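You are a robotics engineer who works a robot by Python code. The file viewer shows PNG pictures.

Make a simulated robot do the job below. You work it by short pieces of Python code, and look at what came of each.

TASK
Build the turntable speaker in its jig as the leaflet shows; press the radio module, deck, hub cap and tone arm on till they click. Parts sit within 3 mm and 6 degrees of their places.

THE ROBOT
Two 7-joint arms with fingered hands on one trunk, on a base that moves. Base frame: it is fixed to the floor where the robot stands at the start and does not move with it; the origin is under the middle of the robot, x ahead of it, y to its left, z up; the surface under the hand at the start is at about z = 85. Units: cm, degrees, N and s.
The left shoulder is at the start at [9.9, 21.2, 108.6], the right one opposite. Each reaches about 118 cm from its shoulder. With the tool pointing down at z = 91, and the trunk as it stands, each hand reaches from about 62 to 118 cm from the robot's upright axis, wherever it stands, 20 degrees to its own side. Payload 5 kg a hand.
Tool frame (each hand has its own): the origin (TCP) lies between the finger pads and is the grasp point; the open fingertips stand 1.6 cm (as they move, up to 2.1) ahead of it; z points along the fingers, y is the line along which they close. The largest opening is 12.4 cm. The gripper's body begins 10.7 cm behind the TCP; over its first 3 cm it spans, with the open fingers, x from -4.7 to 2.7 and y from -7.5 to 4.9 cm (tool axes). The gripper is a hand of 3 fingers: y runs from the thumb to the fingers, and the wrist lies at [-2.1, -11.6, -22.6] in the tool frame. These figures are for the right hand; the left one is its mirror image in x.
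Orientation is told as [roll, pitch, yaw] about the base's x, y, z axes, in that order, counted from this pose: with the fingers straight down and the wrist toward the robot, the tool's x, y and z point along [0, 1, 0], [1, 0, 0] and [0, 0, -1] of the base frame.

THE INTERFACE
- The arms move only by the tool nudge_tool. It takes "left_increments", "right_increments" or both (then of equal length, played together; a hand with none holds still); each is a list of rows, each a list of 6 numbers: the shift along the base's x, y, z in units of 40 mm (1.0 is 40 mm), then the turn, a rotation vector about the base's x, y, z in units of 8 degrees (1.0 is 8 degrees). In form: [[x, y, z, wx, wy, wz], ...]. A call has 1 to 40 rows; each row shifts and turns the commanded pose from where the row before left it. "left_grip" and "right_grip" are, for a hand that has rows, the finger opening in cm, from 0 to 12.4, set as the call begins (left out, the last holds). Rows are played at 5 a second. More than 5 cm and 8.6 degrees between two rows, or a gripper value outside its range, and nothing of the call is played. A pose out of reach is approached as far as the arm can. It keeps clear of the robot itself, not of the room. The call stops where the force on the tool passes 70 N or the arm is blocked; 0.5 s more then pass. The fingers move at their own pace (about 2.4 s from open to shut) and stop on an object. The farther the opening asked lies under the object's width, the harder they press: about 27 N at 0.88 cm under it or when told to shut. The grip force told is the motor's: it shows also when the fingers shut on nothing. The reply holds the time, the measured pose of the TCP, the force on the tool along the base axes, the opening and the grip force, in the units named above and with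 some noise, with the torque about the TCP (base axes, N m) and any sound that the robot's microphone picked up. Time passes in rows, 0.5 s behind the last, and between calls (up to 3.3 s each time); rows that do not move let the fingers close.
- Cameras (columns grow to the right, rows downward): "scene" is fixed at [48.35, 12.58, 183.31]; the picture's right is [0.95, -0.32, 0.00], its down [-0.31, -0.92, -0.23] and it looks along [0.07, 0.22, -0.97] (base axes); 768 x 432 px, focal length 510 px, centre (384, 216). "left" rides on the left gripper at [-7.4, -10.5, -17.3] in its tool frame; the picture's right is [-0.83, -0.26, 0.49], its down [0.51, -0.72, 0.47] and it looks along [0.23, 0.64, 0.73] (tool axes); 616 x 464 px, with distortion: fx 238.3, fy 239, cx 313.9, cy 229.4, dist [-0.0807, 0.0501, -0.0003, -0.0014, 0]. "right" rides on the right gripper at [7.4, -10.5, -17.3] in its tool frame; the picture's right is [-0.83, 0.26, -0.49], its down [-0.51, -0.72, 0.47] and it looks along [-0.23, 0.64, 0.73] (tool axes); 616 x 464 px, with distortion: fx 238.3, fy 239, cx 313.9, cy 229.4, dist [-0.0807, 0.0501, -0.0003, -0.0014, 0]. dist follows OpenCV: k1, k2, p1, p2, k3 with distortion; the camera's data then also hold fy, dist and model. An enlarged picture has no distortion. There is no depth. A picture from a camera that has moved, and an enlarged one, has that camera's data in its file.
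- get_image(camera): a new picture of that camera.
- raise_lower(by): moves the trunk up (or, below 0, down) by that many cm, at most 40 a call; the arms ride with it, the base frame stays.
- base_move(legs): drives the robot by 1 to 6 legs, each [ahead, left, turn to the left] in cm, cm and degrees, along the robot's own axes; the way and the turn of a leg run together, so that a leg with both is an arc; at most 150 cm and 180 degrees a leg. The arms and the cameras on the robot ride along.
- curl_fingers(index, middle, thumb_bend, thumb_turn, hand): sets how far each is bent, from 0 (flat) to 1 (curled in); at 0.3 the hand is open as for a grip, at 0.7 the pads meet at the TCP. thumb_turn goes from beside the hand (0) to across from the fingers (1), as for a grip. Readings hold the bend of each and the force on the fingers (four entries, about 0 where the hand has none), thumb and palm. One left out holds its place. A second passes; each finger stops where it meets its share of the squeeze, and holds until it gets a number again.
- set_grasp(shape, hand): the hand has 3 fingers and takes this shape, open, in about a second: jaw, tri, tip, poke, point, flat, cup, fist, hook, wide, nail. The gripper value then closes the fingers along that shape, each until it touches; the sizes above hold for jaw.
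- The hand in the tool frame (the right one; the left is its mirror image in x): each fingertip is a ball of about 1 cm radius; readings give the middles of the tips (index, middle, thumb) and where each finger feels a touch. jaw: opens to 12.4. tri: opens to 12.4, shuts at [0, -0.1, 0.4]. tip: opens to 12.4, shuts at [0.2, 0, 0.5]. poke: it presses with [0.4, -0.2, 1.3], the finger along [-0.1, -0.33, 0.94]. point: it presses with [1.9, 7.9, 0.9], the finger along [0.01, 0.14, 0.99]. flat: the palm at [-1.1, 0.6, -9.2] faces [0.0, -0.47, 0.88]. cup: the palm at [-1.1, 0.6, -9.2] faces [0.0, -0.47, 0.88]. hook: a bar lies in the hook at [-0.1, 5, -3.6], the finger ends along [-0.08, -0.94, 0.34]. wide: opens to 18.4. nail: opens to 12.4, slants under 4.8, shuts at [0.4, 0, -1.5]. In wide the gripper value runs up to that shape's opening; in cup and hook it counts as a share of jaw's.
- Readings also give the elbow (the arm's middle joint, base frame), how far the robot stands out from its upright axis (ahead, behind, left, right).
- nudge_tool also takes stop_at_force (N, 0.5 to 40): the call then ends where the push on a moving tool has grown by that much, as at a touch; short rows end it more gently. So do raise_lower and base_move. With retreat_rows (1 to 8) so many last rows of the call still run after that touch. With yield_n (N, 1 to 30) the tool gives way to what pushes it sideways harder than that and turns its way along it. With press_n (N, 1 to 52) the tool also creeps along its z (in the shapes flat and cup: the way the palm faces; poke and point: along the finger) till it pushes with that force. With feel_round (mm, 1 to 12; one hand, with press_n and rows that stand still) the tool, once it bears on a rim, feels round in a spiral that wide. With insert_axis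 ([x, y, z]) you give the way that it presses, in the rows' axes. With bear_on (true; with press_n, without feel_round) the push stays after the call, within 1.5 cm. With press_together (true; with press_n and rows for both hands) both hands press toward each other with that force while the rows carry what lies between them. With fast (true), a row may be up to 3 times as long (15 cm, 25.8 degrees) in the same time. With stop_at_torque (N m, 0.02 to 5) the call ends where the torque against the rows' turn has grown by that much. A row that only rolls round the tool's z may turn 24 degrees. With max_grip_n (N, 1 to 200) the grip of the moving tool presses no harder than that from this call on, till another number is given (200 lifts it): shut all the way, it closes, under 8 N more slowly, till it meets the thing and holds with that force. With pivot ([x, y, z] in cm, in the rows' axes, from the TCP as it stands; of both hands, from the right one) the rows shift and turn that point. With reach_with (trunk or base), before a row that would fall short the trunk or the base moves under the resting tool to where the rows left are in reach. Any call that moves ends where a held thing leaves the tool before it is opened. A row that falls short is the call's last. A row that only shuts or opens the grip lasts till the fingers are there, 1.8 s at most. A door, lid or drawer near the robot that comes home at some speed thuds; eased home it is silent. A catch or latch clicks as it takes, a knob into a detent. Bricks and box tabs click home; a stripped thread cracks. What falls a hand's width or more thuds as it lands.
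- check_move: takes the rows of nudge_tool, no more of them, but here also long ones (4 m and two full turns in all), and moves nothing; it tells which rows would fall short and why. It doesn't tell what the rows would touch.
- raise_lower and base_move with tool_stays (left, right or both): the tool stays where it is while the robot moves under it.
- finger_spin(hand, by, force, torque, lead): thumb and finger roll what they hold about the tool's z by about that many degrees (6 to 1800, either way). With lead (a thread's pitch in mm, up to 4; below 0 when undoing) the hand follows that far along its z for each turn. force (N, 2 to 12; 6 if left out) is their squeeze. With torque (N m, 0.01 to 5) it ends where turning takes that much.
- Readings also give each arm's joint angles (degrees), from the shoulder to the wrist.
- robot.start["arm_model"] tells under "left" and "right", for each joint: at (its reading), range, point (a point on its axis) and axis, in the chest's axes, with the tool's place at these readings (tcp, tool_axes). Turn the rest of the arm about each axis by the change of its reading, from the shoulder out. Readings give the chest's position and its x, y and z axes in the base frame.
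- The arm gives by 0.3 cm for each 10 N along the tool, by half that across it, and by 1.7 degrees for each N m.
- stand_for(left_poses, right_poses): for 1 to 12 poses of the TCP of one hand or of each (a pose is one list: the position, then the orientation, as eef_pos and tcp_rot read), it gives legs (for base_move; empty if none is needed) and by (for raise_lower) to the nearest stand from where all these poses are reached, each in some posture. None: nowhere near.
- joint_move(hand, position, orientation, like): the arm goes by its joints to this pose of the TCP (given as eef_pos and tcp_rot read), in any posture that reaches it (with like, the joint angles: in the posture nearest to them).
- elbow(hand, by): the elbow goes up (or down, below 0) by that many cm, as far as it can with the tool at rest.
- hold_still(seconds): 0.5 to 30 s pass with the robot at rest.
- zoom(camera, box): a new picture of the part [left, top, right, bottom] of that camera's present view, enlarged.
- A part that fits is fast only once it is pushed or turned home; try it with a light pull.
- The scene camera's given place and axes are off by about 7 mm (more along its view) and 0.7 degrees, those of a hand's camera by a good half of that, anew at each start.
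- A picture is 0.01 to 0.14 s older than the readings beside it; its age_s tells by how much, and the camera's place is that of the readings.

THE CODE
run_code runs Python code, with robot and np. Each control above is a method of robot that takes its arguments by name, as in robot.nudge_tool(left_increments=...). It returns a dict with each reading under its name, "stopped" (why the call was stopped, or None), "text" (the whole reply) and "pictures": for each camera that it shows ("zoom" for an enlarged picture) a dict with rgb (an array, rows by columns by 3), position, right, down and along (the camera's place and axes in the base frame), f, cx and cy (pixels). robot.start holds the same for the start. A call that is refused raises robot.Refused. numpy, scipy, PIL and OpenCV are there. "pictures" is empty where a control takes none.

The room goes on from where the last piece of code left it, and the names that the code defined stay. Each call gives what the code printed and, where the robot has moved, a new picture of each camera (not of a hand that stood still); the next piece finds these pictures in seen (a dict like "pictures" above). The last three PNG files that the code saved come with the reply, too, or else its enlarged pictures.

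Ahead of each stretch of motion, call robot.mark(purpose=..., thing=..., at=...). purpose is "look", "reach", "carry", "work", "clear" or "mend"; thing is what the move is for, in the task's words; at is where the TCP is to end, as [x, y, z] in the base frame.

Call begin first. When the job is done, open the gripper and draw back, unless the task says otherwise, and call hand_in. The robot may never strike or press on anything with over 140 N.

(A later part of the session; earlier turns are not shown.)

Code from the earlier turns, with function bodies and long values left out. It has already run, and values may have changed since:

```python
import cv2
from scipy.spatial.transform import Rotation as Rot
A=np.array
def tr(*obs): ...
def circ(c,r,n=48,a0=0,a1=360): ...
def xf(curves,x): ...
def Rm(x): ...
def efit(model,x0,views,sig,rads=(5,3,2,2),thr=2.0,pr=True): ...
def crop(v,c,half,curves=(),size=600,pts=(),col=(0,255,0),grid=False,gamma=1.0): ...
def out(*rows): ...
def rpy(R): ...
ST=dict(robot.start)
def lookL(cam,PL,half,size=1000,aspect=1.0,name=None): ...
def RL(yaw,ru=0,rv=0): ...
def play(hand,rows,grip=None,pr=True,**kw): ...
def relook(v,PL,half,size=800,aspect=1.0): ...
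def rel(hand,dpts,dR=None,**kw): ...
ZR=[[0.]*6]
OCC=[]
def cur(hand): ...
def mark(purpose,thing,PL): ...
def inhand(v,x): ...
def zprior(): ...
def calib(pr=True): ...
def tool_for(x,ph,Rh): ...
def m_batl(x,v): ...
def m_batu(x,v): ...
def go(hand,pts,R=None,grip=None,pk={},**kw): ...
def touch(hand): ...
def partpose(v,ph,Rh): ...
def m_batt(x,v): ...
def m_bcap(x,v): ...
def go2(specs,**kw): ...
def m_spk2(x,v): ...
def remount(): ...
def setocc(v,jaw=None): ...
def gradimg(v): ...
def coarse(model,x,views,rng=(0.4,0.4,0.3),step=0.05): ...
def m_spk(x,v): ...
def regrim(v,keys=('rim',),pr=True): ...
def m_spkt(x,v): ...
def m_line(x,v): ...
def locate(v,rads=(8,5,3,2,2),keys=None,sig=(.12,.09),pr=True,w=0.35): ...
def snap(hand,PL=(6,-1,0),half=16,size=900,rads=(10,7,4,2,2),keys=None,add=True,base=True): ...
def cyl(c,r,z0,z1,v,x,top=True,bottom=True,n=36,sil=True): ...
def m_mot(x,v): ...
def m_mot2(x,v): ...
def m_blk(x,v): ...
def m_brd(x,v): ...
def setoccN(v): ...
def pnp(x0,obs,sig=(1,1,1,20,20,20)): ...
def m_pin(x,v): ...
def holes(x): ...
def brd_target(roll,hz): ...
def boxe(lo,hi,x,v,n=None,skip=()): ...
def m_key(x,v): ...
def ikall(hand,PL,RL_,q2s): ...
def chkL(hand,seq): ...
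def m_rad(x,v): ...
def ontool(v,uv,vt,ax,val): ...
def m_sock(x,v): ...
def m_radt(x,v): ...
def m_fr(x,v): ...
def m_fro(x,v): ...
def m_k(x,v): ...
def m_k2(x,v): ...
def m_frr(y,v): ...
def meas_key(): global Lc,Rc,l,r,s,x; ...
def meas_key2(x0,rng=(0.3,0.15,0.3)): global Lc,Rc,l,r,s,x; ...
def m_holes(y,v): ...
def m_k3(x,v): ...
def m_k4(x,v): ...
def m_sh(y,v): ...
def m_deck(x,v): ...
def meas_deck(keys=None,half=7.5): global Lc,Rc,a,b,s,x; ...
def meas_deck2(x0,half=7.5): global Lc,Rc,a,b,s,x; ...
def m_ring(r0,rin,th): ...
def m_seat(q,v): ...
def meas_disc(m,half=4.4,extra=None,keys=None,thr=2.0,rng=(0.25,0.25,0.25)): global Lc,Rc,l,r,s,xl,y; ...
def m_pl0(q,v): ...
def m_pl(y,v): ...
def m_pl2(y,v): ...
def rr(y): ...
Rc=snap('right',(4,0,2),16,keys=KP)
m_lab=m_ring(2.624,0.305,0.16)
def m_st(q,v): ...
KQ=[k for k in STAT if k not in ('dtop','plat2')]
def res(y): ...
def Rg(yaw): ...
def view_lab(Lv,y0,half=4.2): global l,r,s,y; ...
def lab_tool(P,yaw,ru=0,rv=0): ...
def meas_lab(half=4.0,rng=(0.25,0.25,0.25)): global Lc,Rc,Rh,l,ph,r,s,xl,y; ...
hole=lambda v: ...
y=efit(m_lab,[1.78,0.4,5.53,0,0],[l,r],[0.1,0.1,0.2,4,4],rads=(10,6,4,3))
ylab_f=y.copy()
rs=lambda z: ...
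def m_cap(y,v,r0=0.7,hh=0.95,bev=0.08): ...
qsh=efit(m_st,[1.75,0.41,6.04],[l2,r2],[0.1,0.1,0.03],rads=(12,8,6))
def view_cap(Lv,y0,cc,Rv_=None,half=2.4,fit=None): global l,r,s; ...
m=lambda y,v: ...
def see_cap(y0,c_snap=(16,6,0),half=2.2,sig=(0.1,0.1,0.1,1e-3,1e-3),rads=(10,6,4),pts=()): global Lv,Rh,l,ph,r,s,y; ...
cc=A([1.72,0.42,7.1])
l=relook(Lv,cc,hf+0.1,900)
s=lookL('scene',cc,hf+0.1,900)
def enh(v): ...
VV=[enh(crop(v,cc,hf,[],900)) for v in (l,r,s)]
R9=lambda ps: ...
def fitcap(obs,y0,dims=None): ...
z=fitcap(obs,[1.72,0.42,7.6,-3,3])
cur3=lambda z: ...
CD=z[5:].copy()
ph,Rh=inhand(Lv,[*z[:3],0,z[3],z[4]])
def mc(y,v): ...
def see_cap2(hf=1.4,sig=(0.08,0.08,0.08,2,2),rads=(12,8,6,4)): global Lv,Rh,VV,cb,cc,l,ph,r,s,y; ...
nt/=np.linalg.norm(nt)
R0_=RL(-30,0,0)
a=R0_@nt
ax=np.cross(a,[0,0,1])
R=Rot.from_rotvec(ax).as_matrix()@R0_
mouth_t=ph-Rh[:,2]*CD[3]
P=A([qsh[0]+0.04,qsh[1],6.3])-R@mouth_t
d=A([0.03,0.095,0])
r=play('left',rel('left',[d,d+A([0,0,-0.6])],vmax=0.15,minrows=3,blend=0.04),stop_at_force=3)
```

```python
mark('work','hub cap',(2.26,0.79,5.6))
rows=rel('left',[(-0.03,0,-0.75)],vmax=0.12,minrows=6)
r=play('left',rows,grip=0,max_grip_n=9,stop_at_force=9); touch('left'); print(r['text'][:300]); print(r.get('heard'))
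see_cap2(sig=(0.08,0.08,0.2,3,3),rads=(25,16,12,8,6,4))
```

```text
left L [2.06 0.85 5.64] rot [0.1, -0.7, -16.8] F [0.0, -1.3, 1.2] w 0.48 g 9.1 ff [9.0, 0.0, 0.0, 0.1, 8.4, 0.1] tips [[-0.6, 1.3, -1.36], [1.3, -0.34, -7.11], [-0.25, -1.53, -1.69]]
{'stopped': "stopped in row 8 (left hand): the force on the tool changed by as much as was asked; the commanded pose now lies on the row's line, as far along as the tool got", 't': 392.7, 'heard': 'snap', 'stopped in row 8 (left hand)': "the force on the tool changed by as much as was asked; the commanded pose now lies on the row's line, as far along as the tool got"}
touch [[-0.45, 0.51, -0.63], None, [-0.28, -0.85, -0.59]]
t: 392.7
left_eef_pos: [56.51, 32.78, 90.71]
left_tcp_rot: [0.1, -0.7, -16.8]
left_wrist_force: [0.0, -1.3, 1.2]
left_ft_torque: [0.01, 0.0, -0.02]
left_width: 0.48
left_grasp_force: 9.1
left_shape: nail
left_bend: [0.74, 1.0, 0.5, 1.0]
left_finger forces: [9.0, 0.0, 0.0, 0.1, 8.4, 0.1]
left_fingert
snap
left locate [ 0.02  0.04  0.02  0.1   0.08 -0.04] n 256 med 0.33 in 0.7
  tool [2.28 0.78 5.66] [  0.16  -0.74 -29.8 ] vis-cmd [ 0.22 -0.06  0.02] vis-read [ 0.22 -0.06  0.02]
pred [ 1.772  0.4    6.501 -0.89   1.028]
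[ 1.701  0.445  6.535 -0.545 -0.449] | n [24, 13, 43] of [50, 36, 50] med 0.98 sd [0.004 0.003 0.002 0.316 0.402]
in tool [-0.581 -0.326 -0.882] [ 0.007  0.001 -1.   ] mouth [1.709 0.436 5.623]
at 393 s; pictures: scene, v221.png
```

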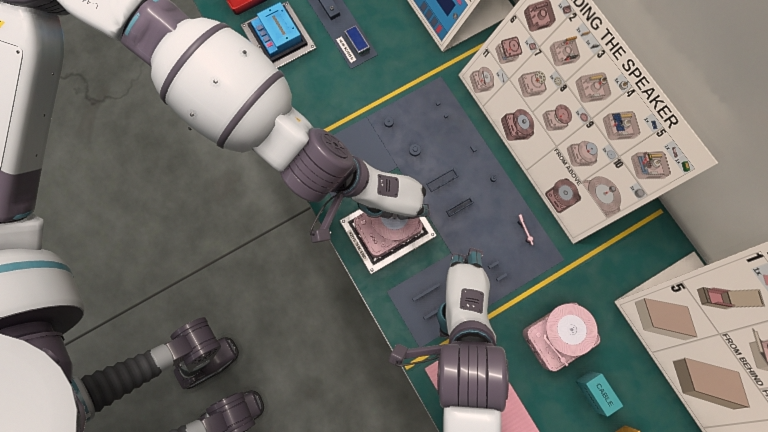

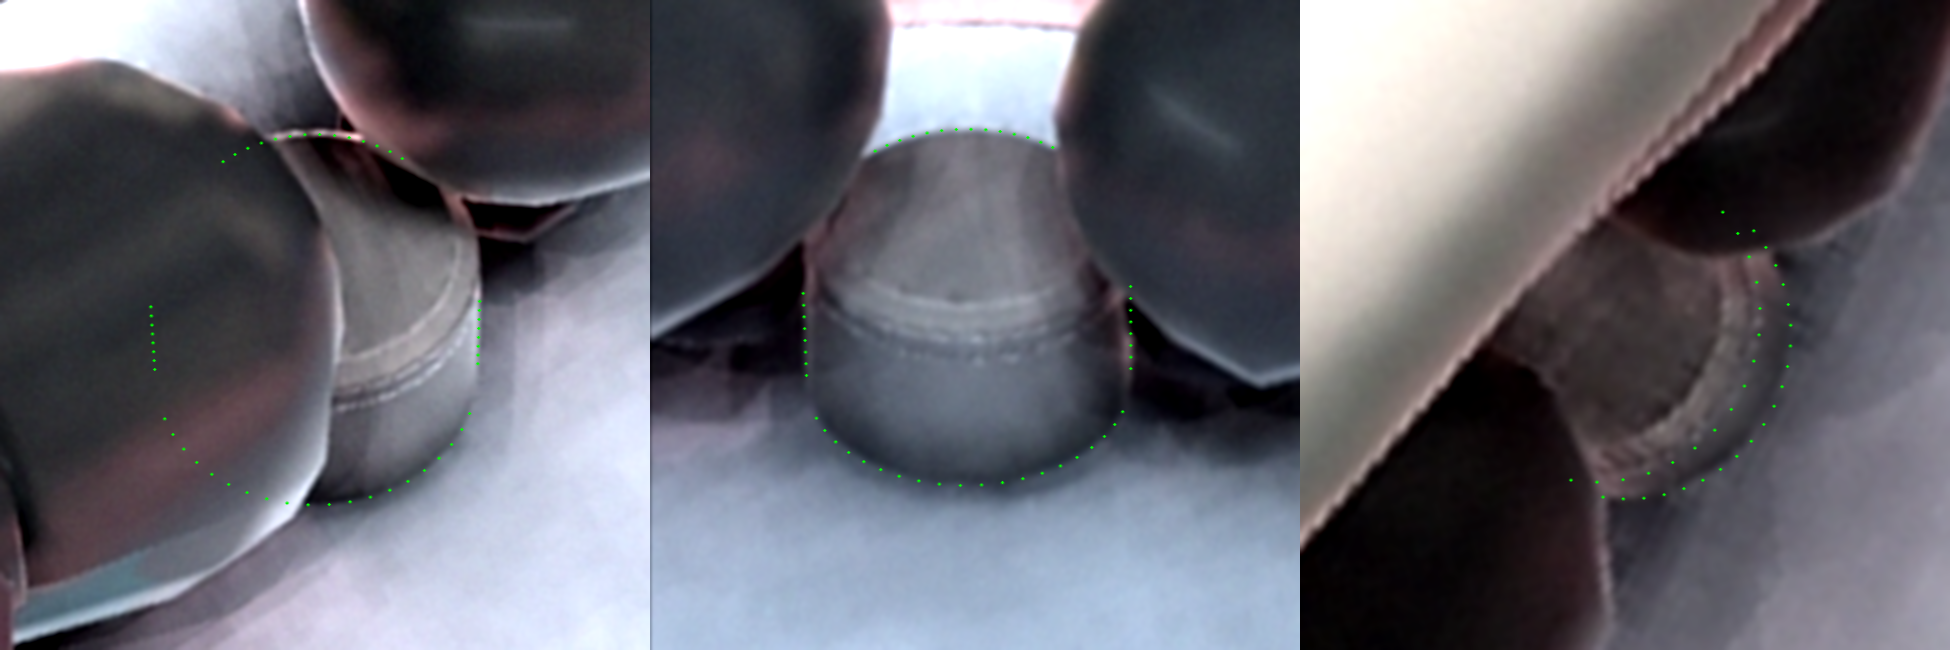

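```python
h0=y[2]
r=play('left',rel('left',[(0,0,0.3)],vmax=0.1,minrows=3)+ZR*2,stop_at_force=2.5); touch('left'); print(r.get('heard'))
see_cap2(sig=(0.08,0.08,0.2,3,3),rads=(25,16,12,8,6,4)); print('rise',y[2]-h0)
```

```text
left L [2.19 0.59 5.89] rot [0.2, -0.7, -16.8] F [-0.1, 0.6, -1.6] w 0.42 g 9.4 ff [8.1, 0.1, 0.0, 0.0, 9.2, 0.0] tips [[-0.63, 1.2, -1.41], [1.3, -0.34, -7.11], [-0.24, -1.46, -1.59]]
{'t': 394.1}
touch [[-0.36, 0.57, -0.54], None, [-0.27, -0.81, -0.58]]
None
left locate [ 0.09 -0.    0.02  0.12  0.04 -0.03] n 248 med 0.32 in 0.69
  tool [2.29 0.79 5.85] [  0.16  -0.72 -29.8 ] vis-cmd [ 0.    0.01 -0.1 ] vis-read [ 0.1   0.2  -0.04]
pred [ 1.703  0.452  6.73  -0.535 -0.441]
[ 1.699  0.448  6.682  0.059 -0.543] | n [23, 20, 41] of [50, 36, 50] med 1.08 sd [0.003 0.004 0.003 0.318 0.245]
in tool [-0.586 -0.327 -0.834] [-0.003  0.005 -1.   ] mouth [1.708 0.449 5.771]
rise 0.14753807210622139
at 394 s; pictures: scene, v222.png
```

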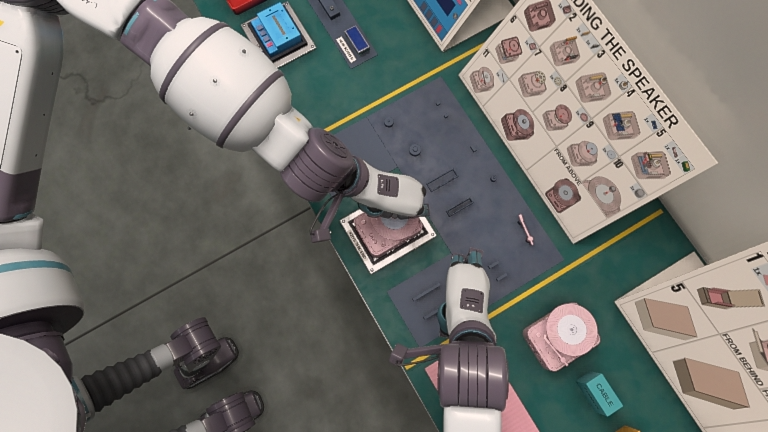

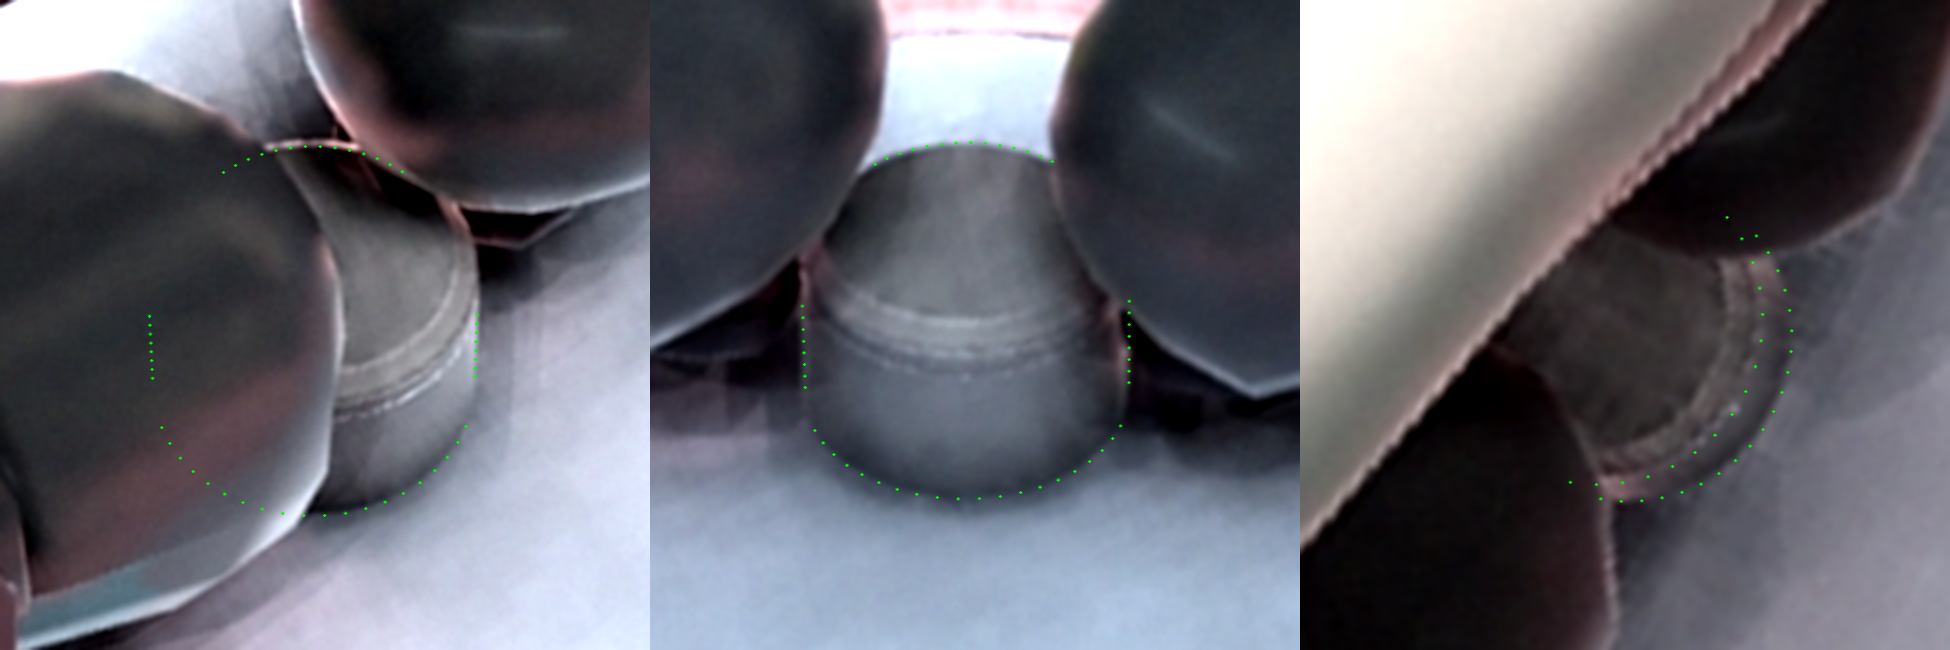

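```python
lc=A([0,0,4.0]); ra=relook(Rc,lc,8,1000)
r=play('left',rel('left',[(0,0,-0.26)],vmax=0.12,minrows=2)+ZR*2,stop_at_force=3); touch('left')
see_cap2(sig=(0.08,0.08,0.2,3,3),rads=(25,16,12,8,6,4))
rb=relook(Rc,lc,8,1000)
df=np.abs(ra['rgb'].astype(int)-rb['rgb'].astype(int)).sum(2).clip(0,255).astype(np.uint8)
out([rb['rgb'],np.dstack([df]*3)])
```

```text
left L [2.17 0.79 5.63] rot [0.1, -0.7, -16.6] F [0.0, -0.8, -0.5] w 0.45 g 8.9 ff [8.8, 0.0, 0.0, 0.0, 8.8, 0.0] tips [[-0.63, 1.21, -1.36], [1.3, -0.34, -7.11], [-0.24, -1.46, -1.59]]
{'t': 395.3}
touch [[-0.45, 0.42, -0.62], None, [-0.3, -0.7, -0.63]]
left locate [ 0.04  0.02 -0.01  0.04  0.05  0.04] n 252 med 0.28 in 0.71
  tool [2.32 0.8  5.7 ] [  0.19  -0.72 -29.82] vis-cmd [0.04 0.01 0.11] vis-read [0.15 0.01 0.07]
pred [ 1.735  0.457  6.529  0.079 -0.556]
[1.742 0.445 6.549 0.069 0.918] | n [22, 12, 37] of [50, 36, 50] med 0.79 sd [0.003 0.004 0.003 0.325 0.278]
in tool [-0.593 -0.315 -0.854] [ 0.01   0.027 -1.   ] mouth [1.727 0.446 5.638]
at 395 s; pictures: scene, v223.png, v224.png
```

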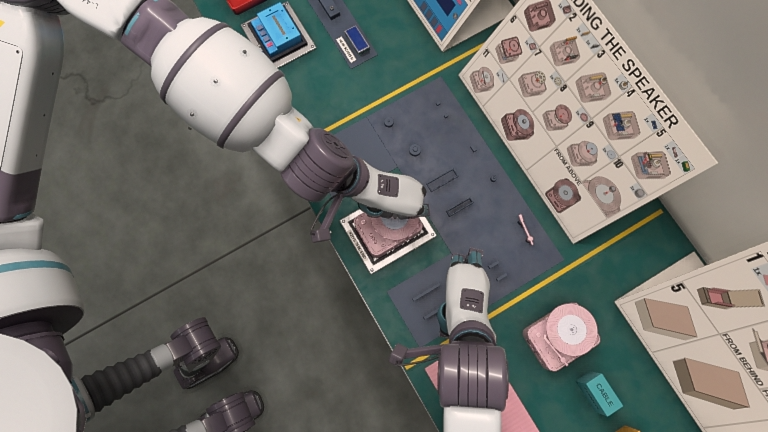

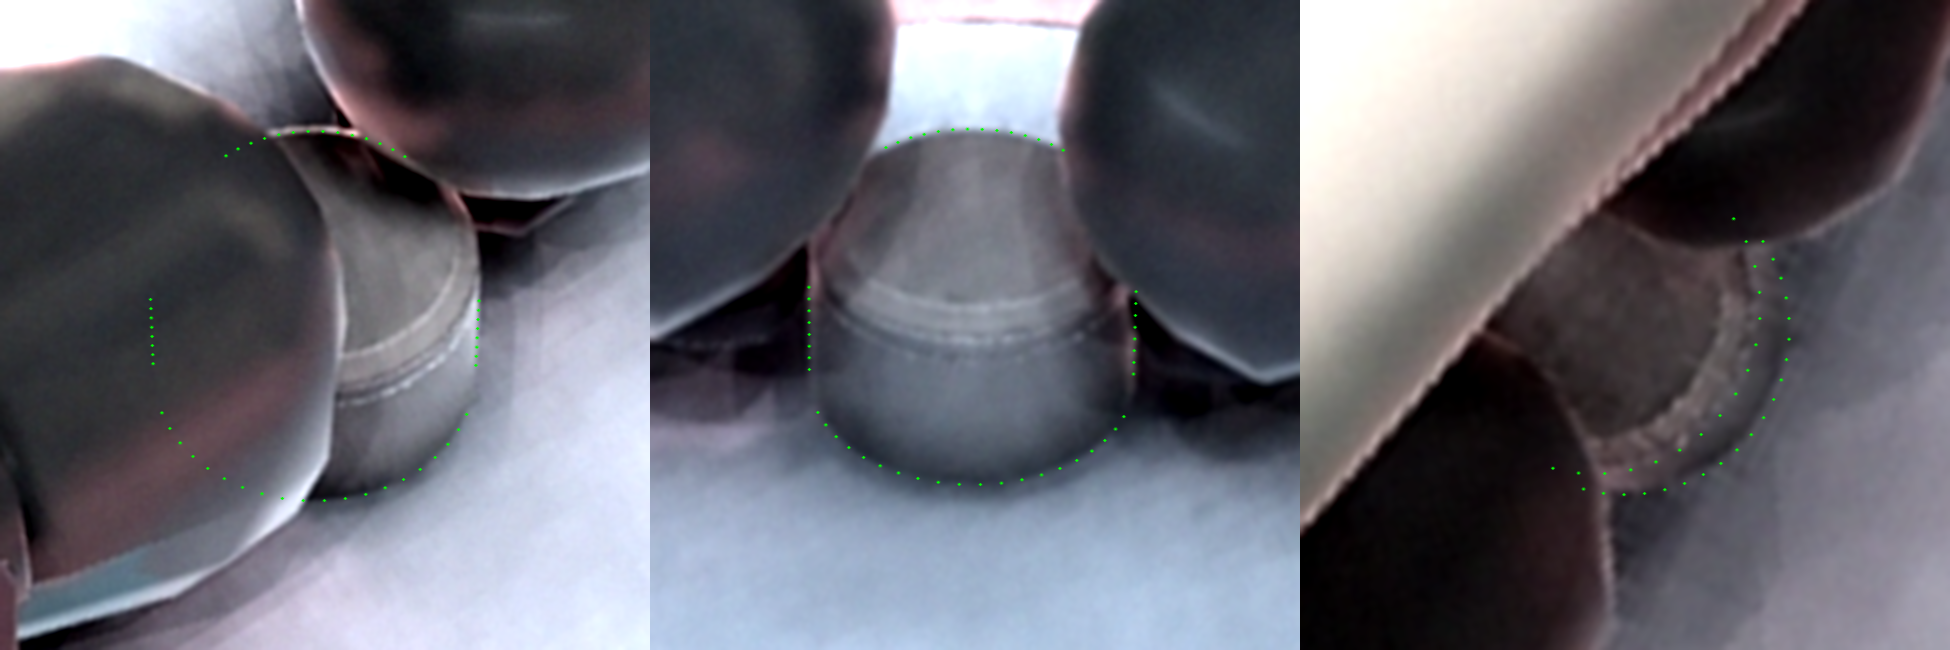

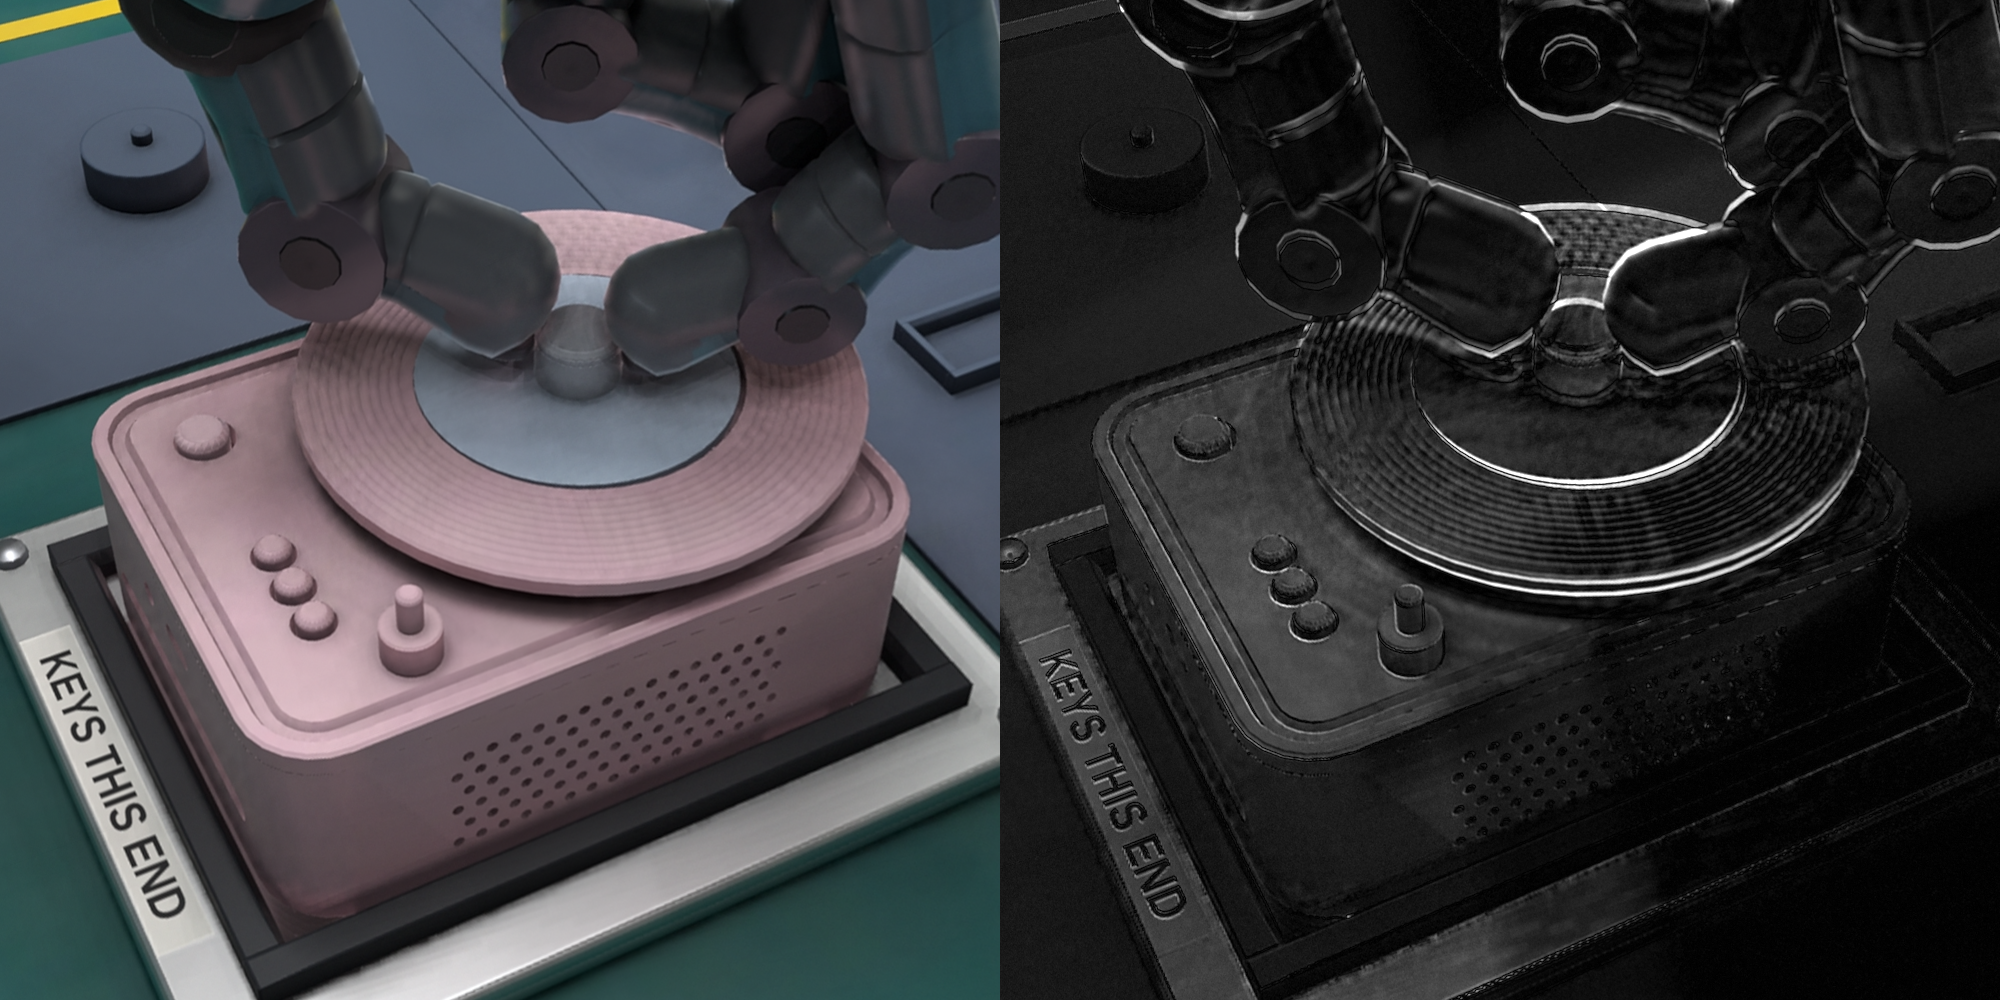

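```python
ca=A([23.0,-14.0,1.4]); la=relook(Lv,ca,4.2,900); sa=lookL('scene',ca,4.2,900)
VA=[crop(la,ca,4.1,[],900),crop(sa,ca,4.1,[],900)]
cp=A([-2.89,-3.04,5.5]); lp=relook(Lv,cp,1.3,700); rp=relook(Rc,cp,1.3,700); sp=lookL('scene',cp,1.3,700)
VP=[crop(v,cp,1.2,[],650) for v in (lp,rp,sp)]
z=robot.zoom(camera='scene',box=[538,169,588,219])['pictures']['zoom']['rgb']; print(z.shape)
z2=robot.zoom(camera='left',box=[228,118,282,172])['pictures']['zoom']['rgb']
out(VA,VP,[cv2.resize(z,(int(z.shape[1]*560/z.shape[0]),560),interpolation=cv2.INTER_CUBIC),cv2.resize(z2,(int(z2.shape[1]*560/z2.shape[0]),560),interpolation=cv2.INTER_CUBIC)])
```

```text
(432, 768, 3)
at 395 s; pictures: v225.png, v226.png, v227.png
```

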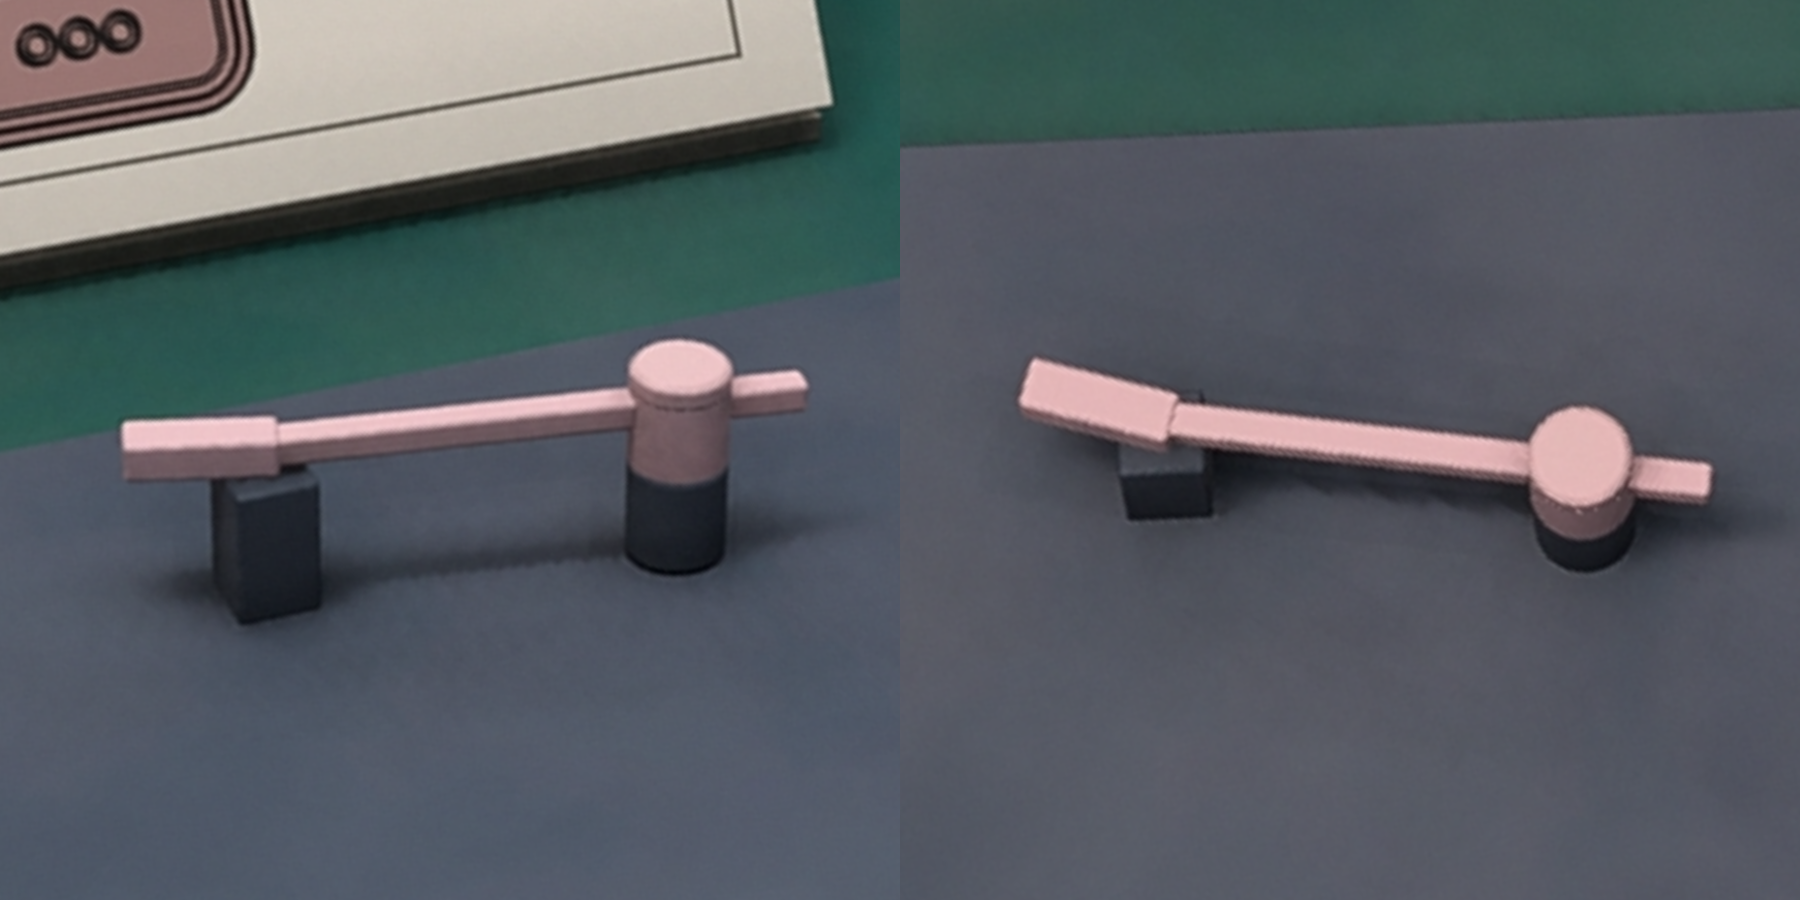

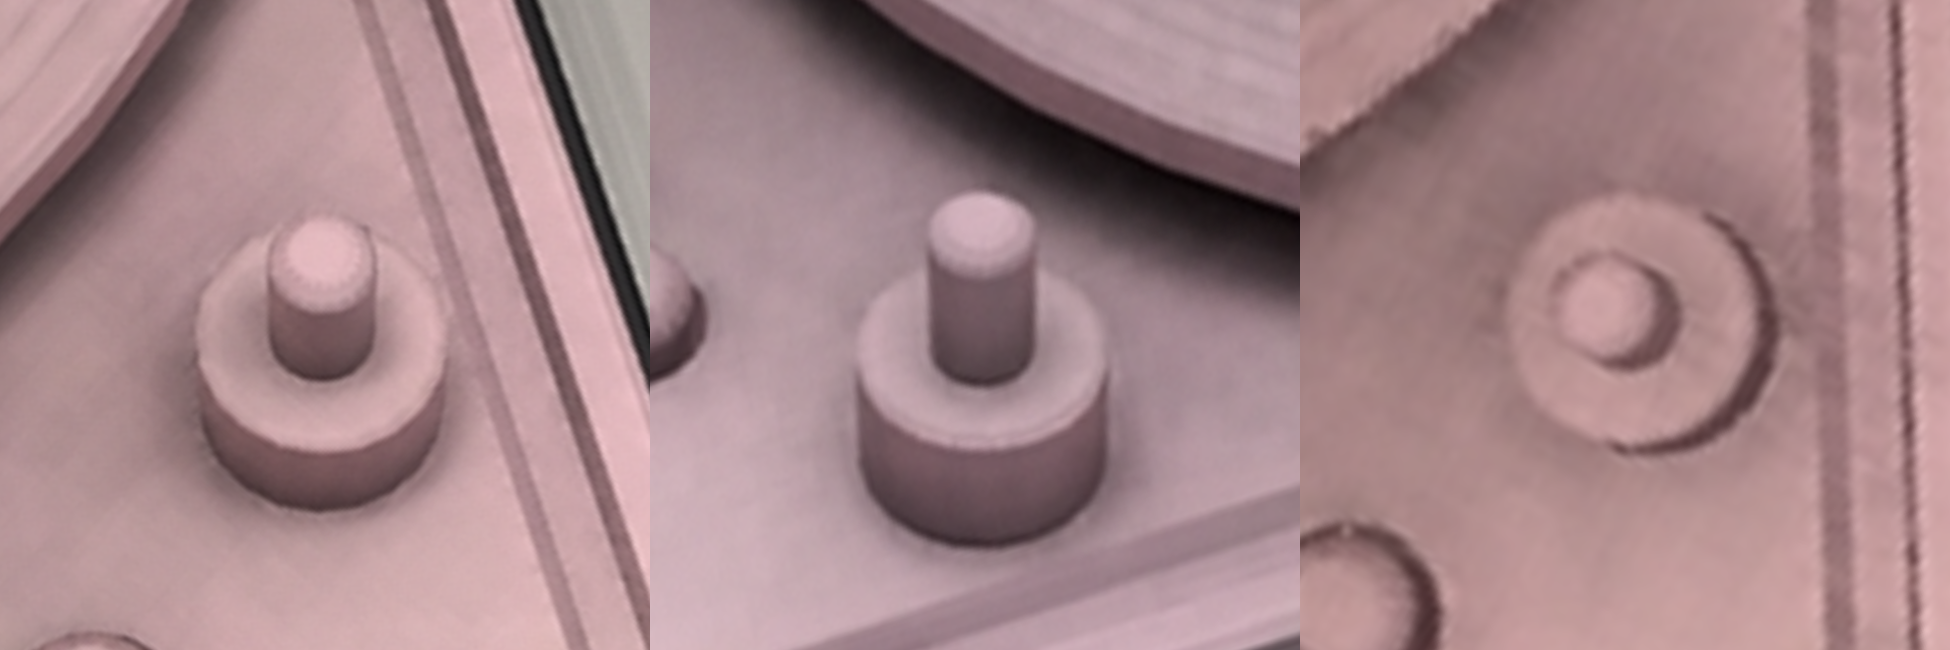

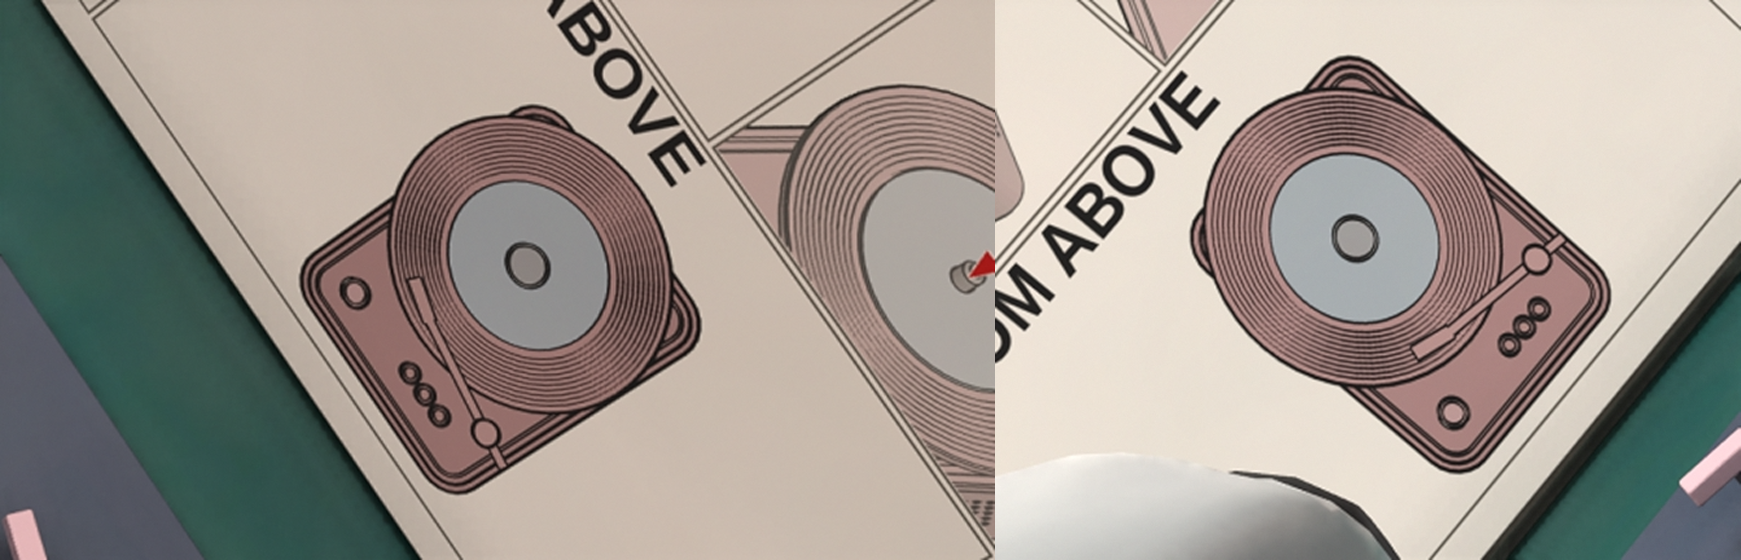

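```python
OCC.clear()
def m_post(y,v):
    u,w,hb,ht,rb,rp_=y; cam=v['p']-A([u,w,5.5]); az=np.degrees(np.arctan2(cam[1],cam[0])); el=cam[2]/np.linalg.norm(cam)
    o=[circ([u,w,hb],rb,20,az-70,az+70),circ([u,w,4.74],rb,14,az-60,az+60),circ([u,w,hb],rp_,10,az-60,az+60),circ([u,w,ht-0.06],rp_,10,az-70,az+70)]
    if el<0.9:
        for a in (az-89,az+89):
            e=A([np.cos(np.radians(a)),np.sin(np.radians(a)),0])
            o.append(A([A([u,w,t])+e*rp_ for t in np.linspace(hb+0.1,ht-0.1,8)])); o.append(A([A([u,w,t])+e*rb for t in np.linspace(4.8,hb-0.05,6)]))
    return o
print(tr((VP[0],(321,257)),(VP[1],(982-650,222)),(VP[2],(1607-1300,302))))
yp=efit(m_post,[-2.89,-3.04,5.3,6.05,0.46,0.195],[lp,rp,sp],[0.1,0.1,0.1,0.1,0.03,0.02],rads=(14,10,6,4))
a,b=VA
for nm,p,q in [('pivot top',(680,366),(1581-900,451)),('head far corner',(125,422),(1037-900,361)),('head near corner',(124,449),(1022-900,397)),('head start near',(277,444),(1167-900,437)),('head start far',(274,417),(1178-900,394)),('tail near',(807,388),(1709-900,493)),('tail far',(798,371),(1711-900,465))]:
    print(nm,tr((a,p),(b,q)))
out([crop(v,cp,1.2,m_post(yp,v),650) for v in (lp,rp,sp)])
```

```text
(array([-2.855, -3.04 ,  6.029]), array([3.2, 2.7, 4.9]))
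[-2.854 -3.037  5.305  5.994  0.462  0.186] | n [54, 70, 53] of [54, 82, 54] med 0.9 sd [0.001 0.001 0.002 0.003 0.001 0.001]
pivot top (array([ 22.681, -16.119,   2.014]), array([1.1, 1.2]))
head far corner (array([ 23.834, -11.184,   1.84 ]), array([0.6, 0.6]))
head near corner (array([ 23.51 , -11.051,   1.769]), array([1.2, 1.2]))
head start near (array([ 23.066, -12.356,   1.784]), array([0.2, 0.2]))
head start far (array([ 23.46 , -12.468,   1.824]), array([0.3, 0.3]))
tail near (array([ 22.329, -17.253,   1.731]), array([0.3, 0.3]))
tail far (array([ 22.584, -17.281,   1.768]), array([0.2, 0.2]))
at 395 s; pictures: v228.png
```

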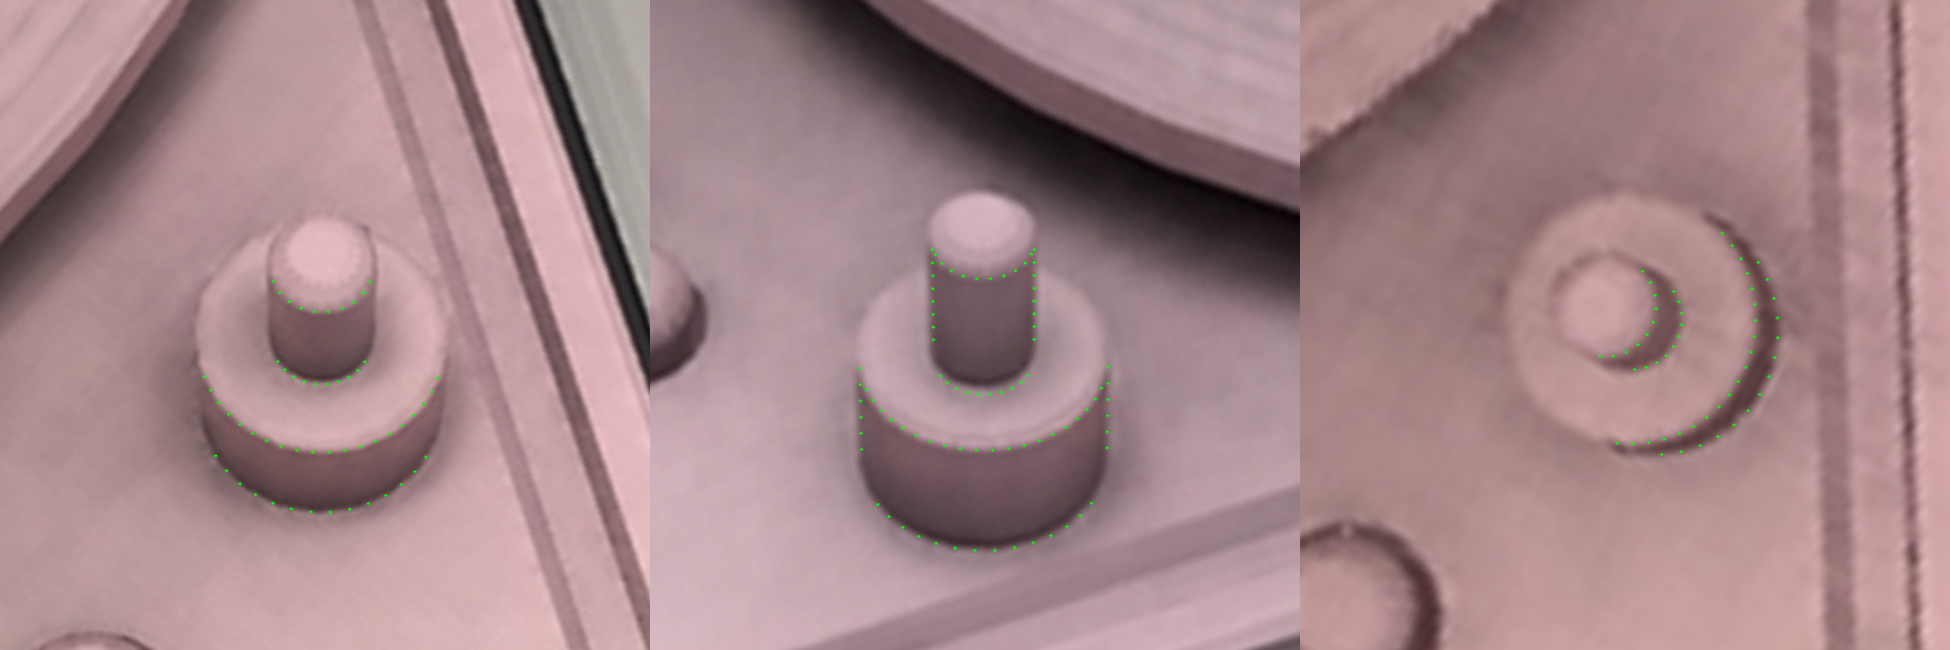

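```python
piv=A([22.681,-16.119,2.01]); post=A([yp[0],yp[1]])
for yaw in (-10,0,10):
    R=RL(yaw,0,0); P1=piv-R@A([0.6,-0.2,-0.8]); P2=A([*post,6.25])-R@A([0.6,-0.25,-0.8])
    print(yaw,P1.round(2),P2.round(2),chkL('right',[(P1+A([0,0,3]),R),(P1,R),(P1+A([0,0,5]),R),(P2+A([0,0,2]),R),(P2-A([0,0,0.6]),R)]))
print(chkL('left',[(A([2.3,0.8,8.5]),RL(-30,0,0)),(A([3,18,8.5]),RL(-45,0,0))]))
print(ST['right_joint angles'])
```

```text
-10 [ 22.77 -16.74   1.21] [-2.71 -3.67  5.45] right hand would fall short: row 30, 31, 32 (row 30: the arm would meet the other arm; short by 1.0 cm and 0.0 degrees; the last pose is in reach with the trunk moved by -5.0 cm; with reach_with the r
0 [ 22.88 -16.72   1.21] [-2.6  -3.64  5.45] every row is in reach
10 [ 22.98 -16.68   1.21] [-2.5  -3.58  5.45] every row is in reach
every row is in reach
[128.6, 54.3, -84.2, 112.9, 85.7, -60.5, 14.5]
at 395 s; pictures: scene
```

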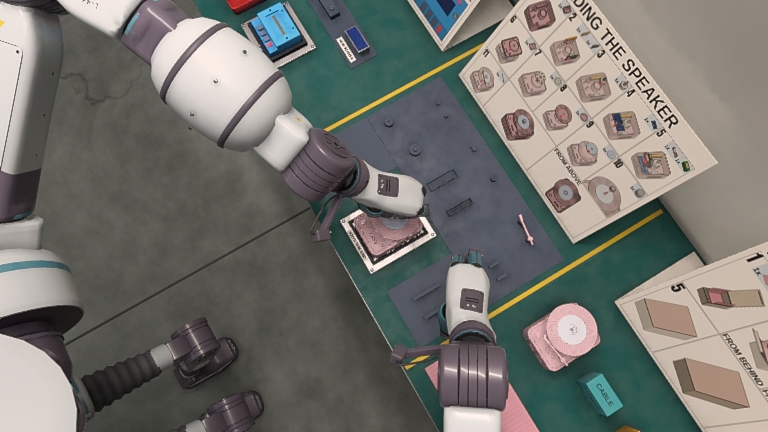

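```python
mark('clear','hub cap',(3,18,8.5))
r=play('left',ZR*2,grip=1.8,max_grip_n=200); touch('left')
p0=cur('left')[0]
r=go('left',[p0+A([0,0.1,2.6]),A([2.8,9,9.0]),A([3,18,8.5])],RL(-45,0,0),grip=4.5,pk=dict(vmax=3.0,blend=1.8,rot_span=(0.2,1)))
OCC.clear(); Lo=snap('left',(4,2,2),16,keys=KQ); OCC.clear()
cc=A([1.72,0.4,6.0]); l=relook(Lo,cc,5.1,900); r=relook(Rc,cc,5.1,900); s=lookL('scene',cc,5.1,900)
l2=relook(Lo,cc,1.5,700); r2=relook(Rc,cc,1.5,700); s2=lookL('scene',cc,1.5,700)
ycap=efit(mc,[1.72,0.42,6.52,0,0],[l2,r2,s2],[0.1,0.1,0.1,2,2],rads=(14,10,6,4))
y=efit(m_lab,ylab_f,[l,r,s],[0.1,0.1,0.2,4,4],rads=(6,4,3))
out([crop(v,cc,5,[],650) for v in (l,r,s)],[crop(v,cc,1.4,mc(ycap,v),650) for v in (l2,r2,s2)])
for yaw in (-10,-5,0):
    R=RL(yaw,0,0); P1=piv-R@A([0.6,-0.2,-0.8]); P2=A([*post,6.25])-R@A([0.6,-0.25,-0.8])
    print(yaw,P1.round(2),P2.round(2),chkL('right',[(P1+A([0,0,3]),R),(P1,R),(P1+A([0,0,5]),R),(P2+A([0,0,2]),R),(P2-A([0,0,0.6]),R)]))
```

```text
left L [2.16 0.79 5.64] rot [0.1, -0.7, -16.6] F [-0.6, -0.4, -0.5] w 1.79 g 0.1 ff [0.0, 0.0, 0.1, 0.1, 0.0, 0.0] tips [[-0.53, 2.01, -1.36], [1.33, -0.41, -5.76], [-0.19, -1.91, -1.65]]
{'t': 396.9}
touch None
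left L [ 2.65 18.06  8.47] rot [0.3, 0.0, -32.2] F [0.3, 0.0, -0.3] w 4.46 g 0.1 ff [0.1, 0.0, 0.1, 0.1, 0.0, 0.0] tips [[-0.42, 3.15, -1.52], [1.33, -0.41, -5.76], [-0.3, -3.26, -1.69]]
{'t': 399.3}
left locate [-0.12 -0.14 -0.03 -0.04  0.06  0.04] n 393 med 0.34 in 0.76
  tool [ 2.92 17.86  8.45] [  0.26  -0.08 -45.19] vis-cmd [-0.08 -0.14 -0.05] vis-read [ 0.27 -0.2  -0.02]
[ 1.719  0.449  6.499 -0.182 -1.115] | n [45, 49, 30] of [50, 50, 36] med 1.26 sd [0.003 0.003 0.002 0.268 0.252]
[ 1.728  0.437  5.573 -0.166  0.532] | n [116, 111, 105] of [134, 134, 134] med 0.63 sd [0.002 0.002 0.002 0.064 0.069]
-10 [ 22.77 -16.74   1.21] [-2.71 -3.67  5.45] every row is in reach
-5 [ 22.83 -16.73   1.21] [-2.66 -3.66  5.45] every row is in reach
0 [ 22.88 -16.72   1.21] [-2.6  -3.64  5.45] every row is in reach
at 399 s; pictures: scene, left, v229.png, v230.png
```

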